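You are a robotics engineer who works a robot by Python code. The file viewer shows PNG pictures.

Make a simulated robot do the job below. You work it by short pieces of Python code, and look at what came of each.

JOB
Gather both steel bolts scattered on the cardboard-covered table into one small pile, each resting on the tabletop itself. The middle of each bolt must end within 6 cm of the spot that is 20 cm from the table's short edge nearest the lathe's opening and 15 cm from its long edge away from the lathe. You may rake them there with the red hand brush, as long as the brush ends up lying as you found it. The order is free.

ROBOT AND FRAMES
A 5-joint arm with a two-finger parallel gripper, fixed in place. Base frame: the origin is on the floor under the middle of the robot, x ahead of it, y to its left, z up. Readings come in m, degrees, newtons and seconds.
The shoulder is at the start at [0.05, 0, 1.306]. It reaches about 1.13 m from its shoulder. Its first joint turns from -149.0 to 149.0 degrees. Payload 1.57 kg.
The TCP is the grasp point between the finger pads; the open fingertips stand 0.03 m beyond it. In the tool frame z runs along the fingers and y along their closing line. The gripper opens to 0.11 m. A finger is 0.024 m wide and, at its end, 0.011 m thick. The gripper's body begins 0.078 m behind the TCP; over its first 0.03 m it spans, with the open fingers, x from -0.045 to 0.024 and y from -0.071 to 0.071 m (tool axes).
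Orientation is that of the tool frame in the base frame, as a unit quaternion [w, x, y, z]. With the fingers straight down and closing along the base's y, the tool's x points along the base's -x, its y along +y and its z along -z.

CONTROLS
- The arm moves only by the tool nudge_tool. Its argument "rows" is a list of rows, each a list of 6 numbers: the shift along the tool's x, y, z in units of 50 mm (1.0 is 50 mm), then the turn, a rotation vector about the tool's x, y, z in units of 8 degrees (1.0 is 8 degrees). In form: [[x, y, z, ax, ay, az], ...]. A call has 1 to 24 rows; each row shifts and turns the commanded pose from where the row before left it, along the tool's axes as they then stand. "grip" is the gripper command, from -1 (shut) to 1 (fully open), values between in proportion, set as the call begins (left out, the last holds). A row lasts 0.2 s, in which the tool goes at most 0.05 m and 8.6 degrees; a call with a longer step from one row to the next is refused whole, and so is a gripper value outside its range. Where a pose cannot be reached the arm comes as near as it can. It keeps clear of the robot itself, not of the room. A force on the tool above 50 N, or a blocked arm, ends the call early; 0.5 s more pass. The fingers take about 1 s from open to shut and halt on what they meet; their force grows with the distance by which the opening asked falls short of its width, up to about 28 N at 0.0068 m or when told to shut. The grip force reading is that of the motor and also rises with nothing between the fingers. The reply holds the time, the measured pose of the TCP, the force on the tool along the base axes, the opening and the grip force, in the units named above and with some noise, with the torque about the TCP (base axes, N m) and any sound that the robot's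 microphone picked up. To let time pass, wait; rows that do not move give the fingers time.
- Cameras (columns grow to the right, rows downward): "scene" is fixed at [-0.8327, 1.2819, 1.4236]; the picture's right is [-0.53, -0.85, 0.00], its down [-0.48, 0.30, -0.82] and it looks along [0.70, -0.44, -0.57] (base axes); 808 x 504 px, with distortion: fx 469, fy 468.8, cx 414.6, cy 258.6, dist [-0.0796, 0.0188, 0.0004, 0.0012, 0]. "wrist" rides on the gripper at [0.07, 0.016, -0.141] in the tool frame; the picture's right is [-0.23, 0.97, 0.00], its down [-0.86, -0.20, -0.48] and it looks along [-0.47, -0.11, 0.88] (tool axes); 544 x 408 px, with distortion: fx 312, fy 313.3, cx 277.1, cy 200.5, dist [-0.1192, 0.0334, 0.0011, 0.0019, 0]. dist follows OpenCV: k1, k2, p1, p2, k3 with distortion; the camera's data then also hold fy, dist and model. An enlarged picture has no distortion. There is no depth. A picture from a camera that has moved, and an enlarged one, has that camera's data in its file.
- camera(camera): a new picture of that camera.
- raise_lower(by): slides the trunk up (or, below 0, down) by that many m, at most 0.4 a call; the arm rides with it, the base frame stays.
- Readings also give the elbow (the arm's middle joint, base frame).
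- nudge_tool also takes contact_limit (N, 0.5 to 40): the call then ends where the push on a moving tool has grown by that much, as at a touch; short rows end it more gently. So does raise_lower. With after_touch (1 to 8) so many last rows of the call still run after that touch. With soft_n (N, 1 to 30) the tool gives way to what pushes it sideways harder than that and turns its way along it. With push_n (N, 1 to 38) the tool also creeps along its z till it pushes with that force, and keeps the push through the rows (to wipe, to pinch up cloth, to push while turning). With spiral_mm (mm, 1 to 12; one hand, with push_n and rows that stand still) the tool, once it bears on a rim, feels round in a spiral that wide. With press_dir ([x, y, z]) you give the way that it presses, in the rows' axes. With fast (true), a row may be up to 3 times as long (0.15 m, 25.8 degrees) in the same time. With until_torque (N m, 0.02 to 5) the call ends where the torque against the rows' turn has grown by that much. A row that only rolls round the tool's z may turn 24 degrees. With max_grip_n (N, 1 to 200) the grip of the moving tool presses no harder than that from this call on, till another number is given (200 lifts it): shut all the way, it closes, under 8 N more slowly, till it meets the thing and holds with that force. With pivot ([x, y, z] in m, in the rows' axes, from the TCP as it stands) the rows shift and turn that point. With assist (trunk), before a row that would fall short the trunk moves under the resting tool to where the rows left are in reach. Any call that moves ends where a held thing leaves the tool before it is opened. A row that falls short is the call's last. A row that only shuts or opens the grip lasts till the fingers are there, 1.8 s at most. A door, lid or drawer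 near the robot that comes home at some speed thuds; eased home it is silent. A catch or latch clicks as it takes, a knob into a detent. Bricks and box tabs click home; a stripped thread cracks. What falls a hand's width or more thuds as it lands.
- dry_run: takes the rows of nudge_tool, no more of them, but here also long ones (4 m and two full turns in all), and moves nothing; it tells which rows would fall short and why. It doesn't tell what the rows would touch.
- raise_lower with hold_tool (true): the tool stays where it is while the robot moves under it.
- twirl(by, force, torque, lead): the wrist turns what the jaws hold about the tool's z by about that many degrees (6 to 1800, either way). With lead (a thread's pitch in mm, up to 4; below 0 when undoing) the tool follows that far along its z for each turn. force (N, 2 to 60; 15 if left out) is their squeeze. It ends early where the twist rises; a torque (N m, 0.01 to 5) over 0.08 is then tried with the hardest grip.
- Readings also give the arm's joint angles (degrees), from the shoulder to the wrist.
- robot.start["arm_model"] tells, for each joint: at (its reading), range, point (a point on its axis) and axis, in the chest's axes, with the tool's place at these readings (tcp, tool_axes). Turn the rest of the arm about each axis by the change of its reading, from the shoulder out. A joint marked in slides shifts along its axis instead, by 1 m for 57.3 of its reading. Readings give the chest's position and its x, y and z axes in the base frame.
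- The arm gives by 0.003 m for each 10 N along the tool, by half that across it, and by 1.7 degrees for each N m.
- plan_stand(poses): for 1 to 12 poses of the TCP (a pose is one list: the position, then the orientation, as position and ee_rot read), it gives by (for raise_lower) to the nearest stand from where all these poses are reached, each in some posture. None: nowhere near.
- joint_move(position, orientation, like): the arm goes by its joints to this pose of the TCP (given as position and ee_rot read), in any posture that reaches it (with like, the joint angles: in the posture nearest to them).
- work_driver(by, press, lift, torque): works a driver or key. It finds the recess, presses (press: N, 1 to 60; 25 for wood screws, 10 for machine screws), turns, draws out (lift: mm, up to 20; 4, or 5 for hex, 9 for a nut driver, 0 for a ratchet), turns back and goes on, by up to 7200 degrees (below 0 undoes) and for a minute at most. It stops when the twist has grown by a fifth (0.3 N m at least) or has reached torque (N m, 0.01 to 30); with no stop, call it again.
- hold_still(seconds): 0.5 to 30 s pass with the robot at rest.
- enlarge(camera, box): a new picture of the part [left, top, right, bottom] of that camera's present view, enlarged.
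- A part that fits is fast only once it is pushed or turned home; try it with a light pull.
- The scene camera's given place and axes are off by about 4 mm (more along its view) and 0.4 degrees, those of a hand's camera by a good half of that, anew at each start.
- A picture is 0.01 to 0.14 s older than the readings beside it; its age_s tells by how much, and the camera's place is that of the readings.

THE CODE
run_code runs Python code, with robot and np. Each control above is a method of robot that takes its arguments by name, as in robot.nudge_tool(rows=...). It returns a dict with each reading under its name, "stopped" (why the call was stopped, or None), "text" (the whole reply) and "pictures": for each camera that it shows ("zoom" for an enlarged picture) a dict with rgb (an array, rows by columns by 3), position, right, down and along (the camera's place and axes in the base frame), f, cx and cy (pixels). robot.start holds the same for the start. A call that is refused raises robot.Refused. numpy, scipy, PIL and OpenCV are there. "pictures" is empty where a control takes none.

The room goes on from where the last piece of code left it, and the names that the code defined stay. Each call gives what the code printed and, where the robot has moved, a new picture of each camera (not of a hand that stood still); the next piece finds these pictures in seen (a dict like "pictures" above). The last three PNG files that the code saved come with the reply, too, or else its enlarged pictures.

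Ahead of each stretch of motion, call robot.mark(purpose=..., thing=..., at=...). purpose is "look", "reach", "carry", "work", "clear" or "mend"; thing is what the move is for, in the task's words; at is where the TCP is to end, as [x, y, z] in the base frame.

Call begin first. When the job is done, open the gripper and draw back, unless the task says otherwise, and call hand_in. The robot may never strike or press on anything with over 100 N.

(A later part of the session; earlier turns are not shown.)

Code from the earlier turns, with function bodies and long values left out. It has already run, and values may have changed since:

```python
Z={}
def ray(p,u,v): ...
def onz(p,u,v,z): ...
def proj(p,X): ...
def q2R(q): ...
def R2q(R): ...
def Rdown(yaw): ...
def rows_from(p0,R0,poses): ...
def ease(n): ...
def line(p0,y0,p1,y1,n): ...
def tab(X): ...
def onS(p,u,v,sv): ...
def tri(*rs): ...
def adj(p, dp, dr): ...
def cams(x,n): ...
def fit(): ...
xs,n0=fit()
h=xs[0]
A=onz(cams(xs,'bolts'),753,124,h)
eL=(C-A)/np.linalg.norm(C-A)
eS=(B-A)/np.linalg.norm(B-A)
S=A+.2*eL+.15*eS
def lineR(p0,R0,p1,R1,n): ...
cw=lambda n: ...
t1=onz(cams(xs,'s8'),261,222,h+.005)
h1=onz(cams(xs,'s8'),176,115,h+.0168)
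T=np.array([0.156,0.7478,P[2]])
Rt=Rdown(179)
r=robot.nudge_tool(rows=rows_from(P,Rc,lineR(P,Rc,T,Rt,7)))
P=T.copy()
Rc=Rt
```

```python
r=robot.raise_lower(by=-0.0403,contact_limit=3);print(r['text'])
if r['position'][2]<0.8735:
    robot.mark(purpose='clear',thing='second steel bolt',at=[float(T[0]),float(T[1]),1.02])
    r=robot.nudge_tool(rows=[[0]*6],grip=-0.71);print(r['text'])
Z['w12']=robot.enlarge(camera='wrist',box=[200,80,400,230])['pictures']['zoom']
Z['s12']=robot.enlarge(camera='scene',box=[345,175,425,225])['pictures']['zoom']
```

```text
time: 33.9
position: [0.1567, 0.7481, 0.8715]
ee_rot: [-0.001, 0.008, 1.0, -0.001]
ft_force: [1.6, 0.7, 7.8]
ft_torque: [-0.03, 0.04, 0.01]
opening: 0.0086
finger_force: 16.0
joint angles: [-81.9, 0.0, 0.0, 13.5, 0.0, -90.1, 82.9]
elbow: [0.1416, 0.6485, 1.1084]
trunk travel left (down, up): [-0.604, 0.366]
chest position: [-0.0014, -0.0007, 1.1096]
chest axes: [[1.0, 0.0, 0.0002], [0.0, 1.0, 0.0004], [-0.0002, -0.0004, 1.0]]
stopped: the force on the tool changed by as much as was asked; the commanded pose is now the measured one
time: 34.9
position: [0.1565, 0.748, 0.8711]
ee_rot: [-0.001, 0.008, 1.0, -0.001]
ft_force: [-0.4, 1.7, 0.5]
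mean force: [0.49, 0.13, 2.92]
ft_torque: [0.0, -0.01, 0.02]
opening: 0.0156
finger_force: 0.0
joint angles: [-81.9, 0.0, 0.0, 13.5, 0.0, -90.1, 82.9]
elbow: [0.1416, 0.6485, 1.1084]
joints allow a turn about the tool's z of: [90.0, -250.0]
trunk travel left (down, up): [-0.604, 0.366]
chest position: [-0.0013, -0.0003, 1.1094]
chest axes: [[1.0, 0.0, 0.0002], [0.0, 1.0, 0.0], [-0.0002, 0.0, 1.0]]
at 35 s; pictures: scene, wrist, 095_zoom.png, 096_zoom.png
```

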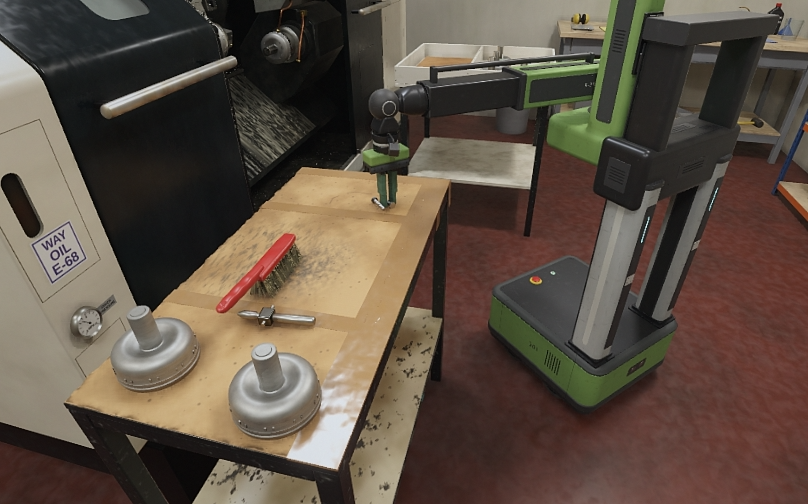

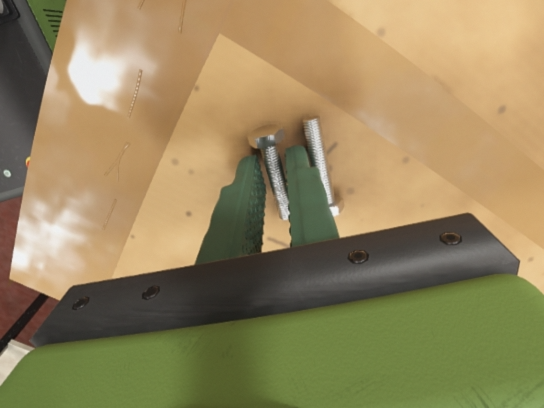

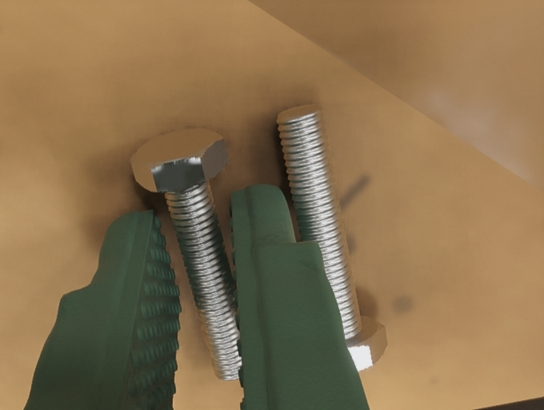

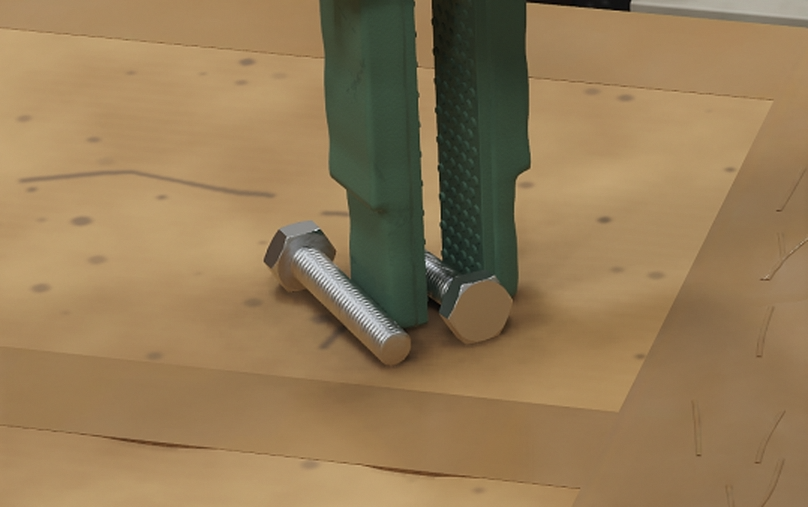

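```python
robot.mark(purpose='clear',thing='both steel bolts',at=[float(T[0]),float(T[1]),1.03])
r=robot.raise_lower(by=0.16)
r=robot.nudge_tool(rows=[[0]*6],grip=1);print(r['text'])
Z['w13']=robot.enlarge(camera='wrist',box=[80,0,400,240])['pictures']['zoom']
Z['s13']=robot.enlarge(camera='scene',box=[345,175,425,225])['pictures']['zoom']
Z['s14']=robot.enlarge(camera='scene',box=[40,150,480,504])['pictures']['zoom']
print(proj(cw('w13'),S),proj(cw('w13'),A),proj(cams(xs,'s13'),S))
```

```text
time: 38.4
position: [0.1568, 0.7482, 1.0305]
ee_rot: [0.0, 0.008, 1.0, -0.001]
ft_force: [-0.6, 0.6, 0.5]
mean force: [-0.02, 0.3, -0.08]
ft_torque: [-0.01, 0.01, 0.02]
opening: 0.11
finger_force: 0.0
joint angles: [-82.0, 0.0, 0.0, 13.5, -0.1, -90.1, 83.0]
elbow: [0.1412, 0.6492, 1.2684]
joints allow a turn about the tool's z of: [90.0, -250.0]
trunk travel left (down, up): [-0.764, 0.206]
chest position: [-0.0007, 0.0003, 1.2695]
chest axes: [[1.0, 0.0, 0.0002], [0.0, 1.0, -0.0001], [-0.0002, 0.0001, 1.0]]
[357.9107 200.265 ] [ 51.9828 326.3007] [385.858  310.4769]
at 38 s; pictures: scene, wrist, 100_zoom.png, 101_zoom.png, 102_zoom.png
```

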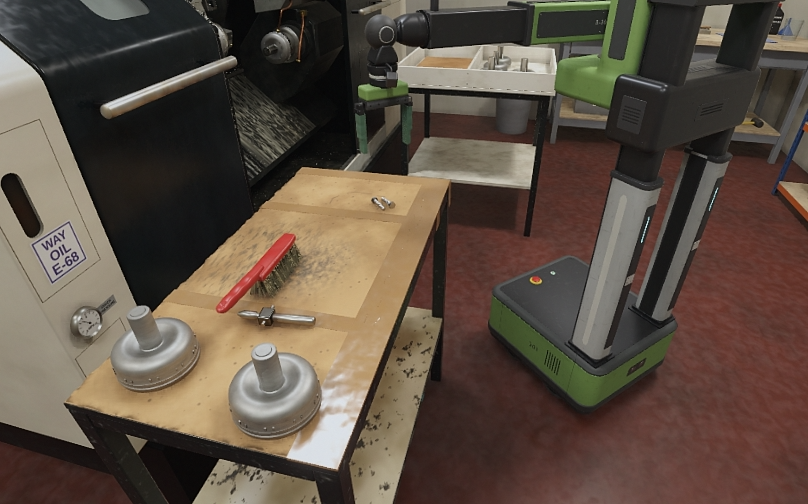

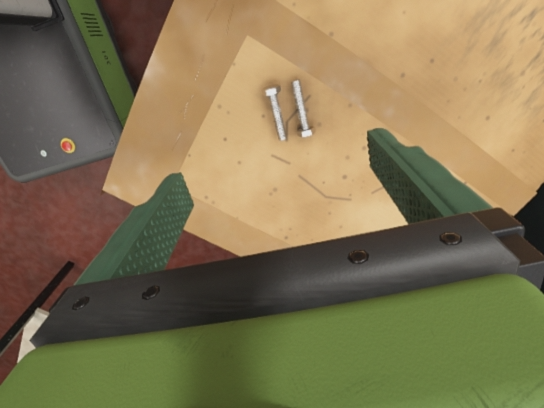

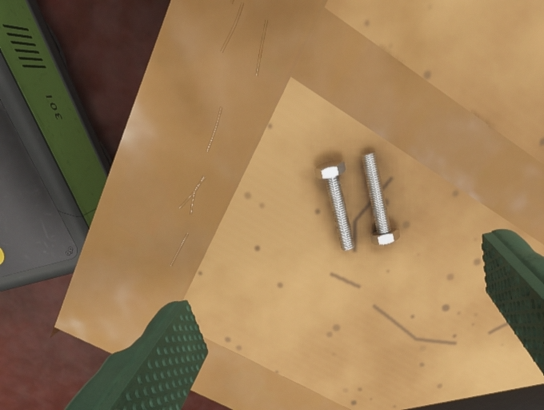

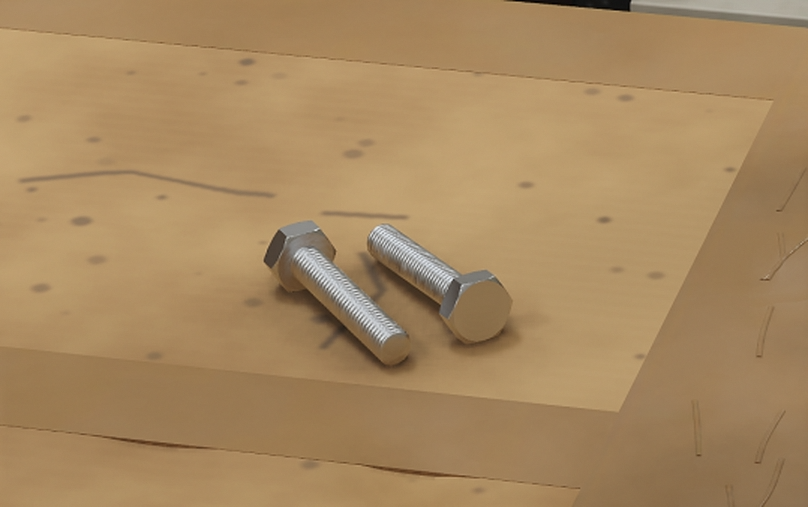

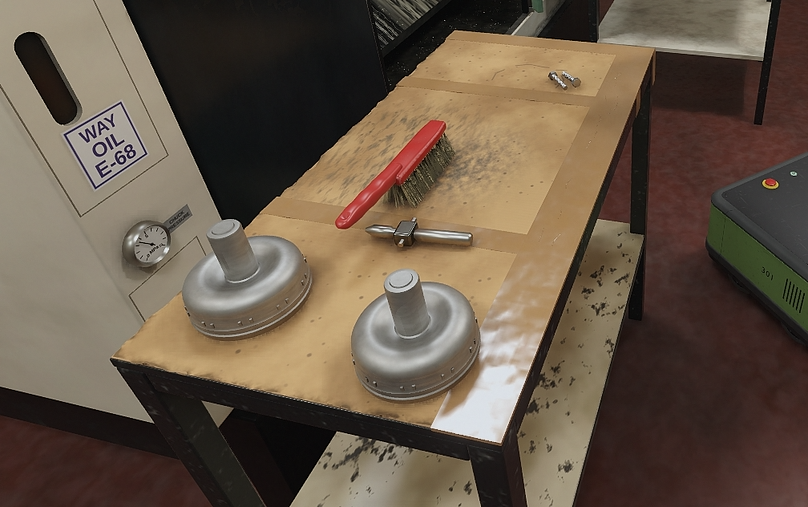

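```python
c=cw('w13');Aw=onz(c,55,326,h)
for a,b in [((368,153),(386,244)),((329,165),(349,250))]:
    m=(onz(c,*a,h+.007)+onz(c,*b,h+.007))/2
    l,s_=(m-Aw)@eL,(m-Aw)@eS
    print(m,round(l,4),round(s_,4),round(np.hypot(l-.2,s_-.15),4))
```

```text
[0.1599 0.7746 0.8471] 0.2063 0.1582 0.0104
[0.1594 0.7491 0.8471] 0.1886 0.1399 0.0153
at 38 s; pictures: none, as the robot has not moved
```

Request:
hand_in()

```text
Handed in.
```

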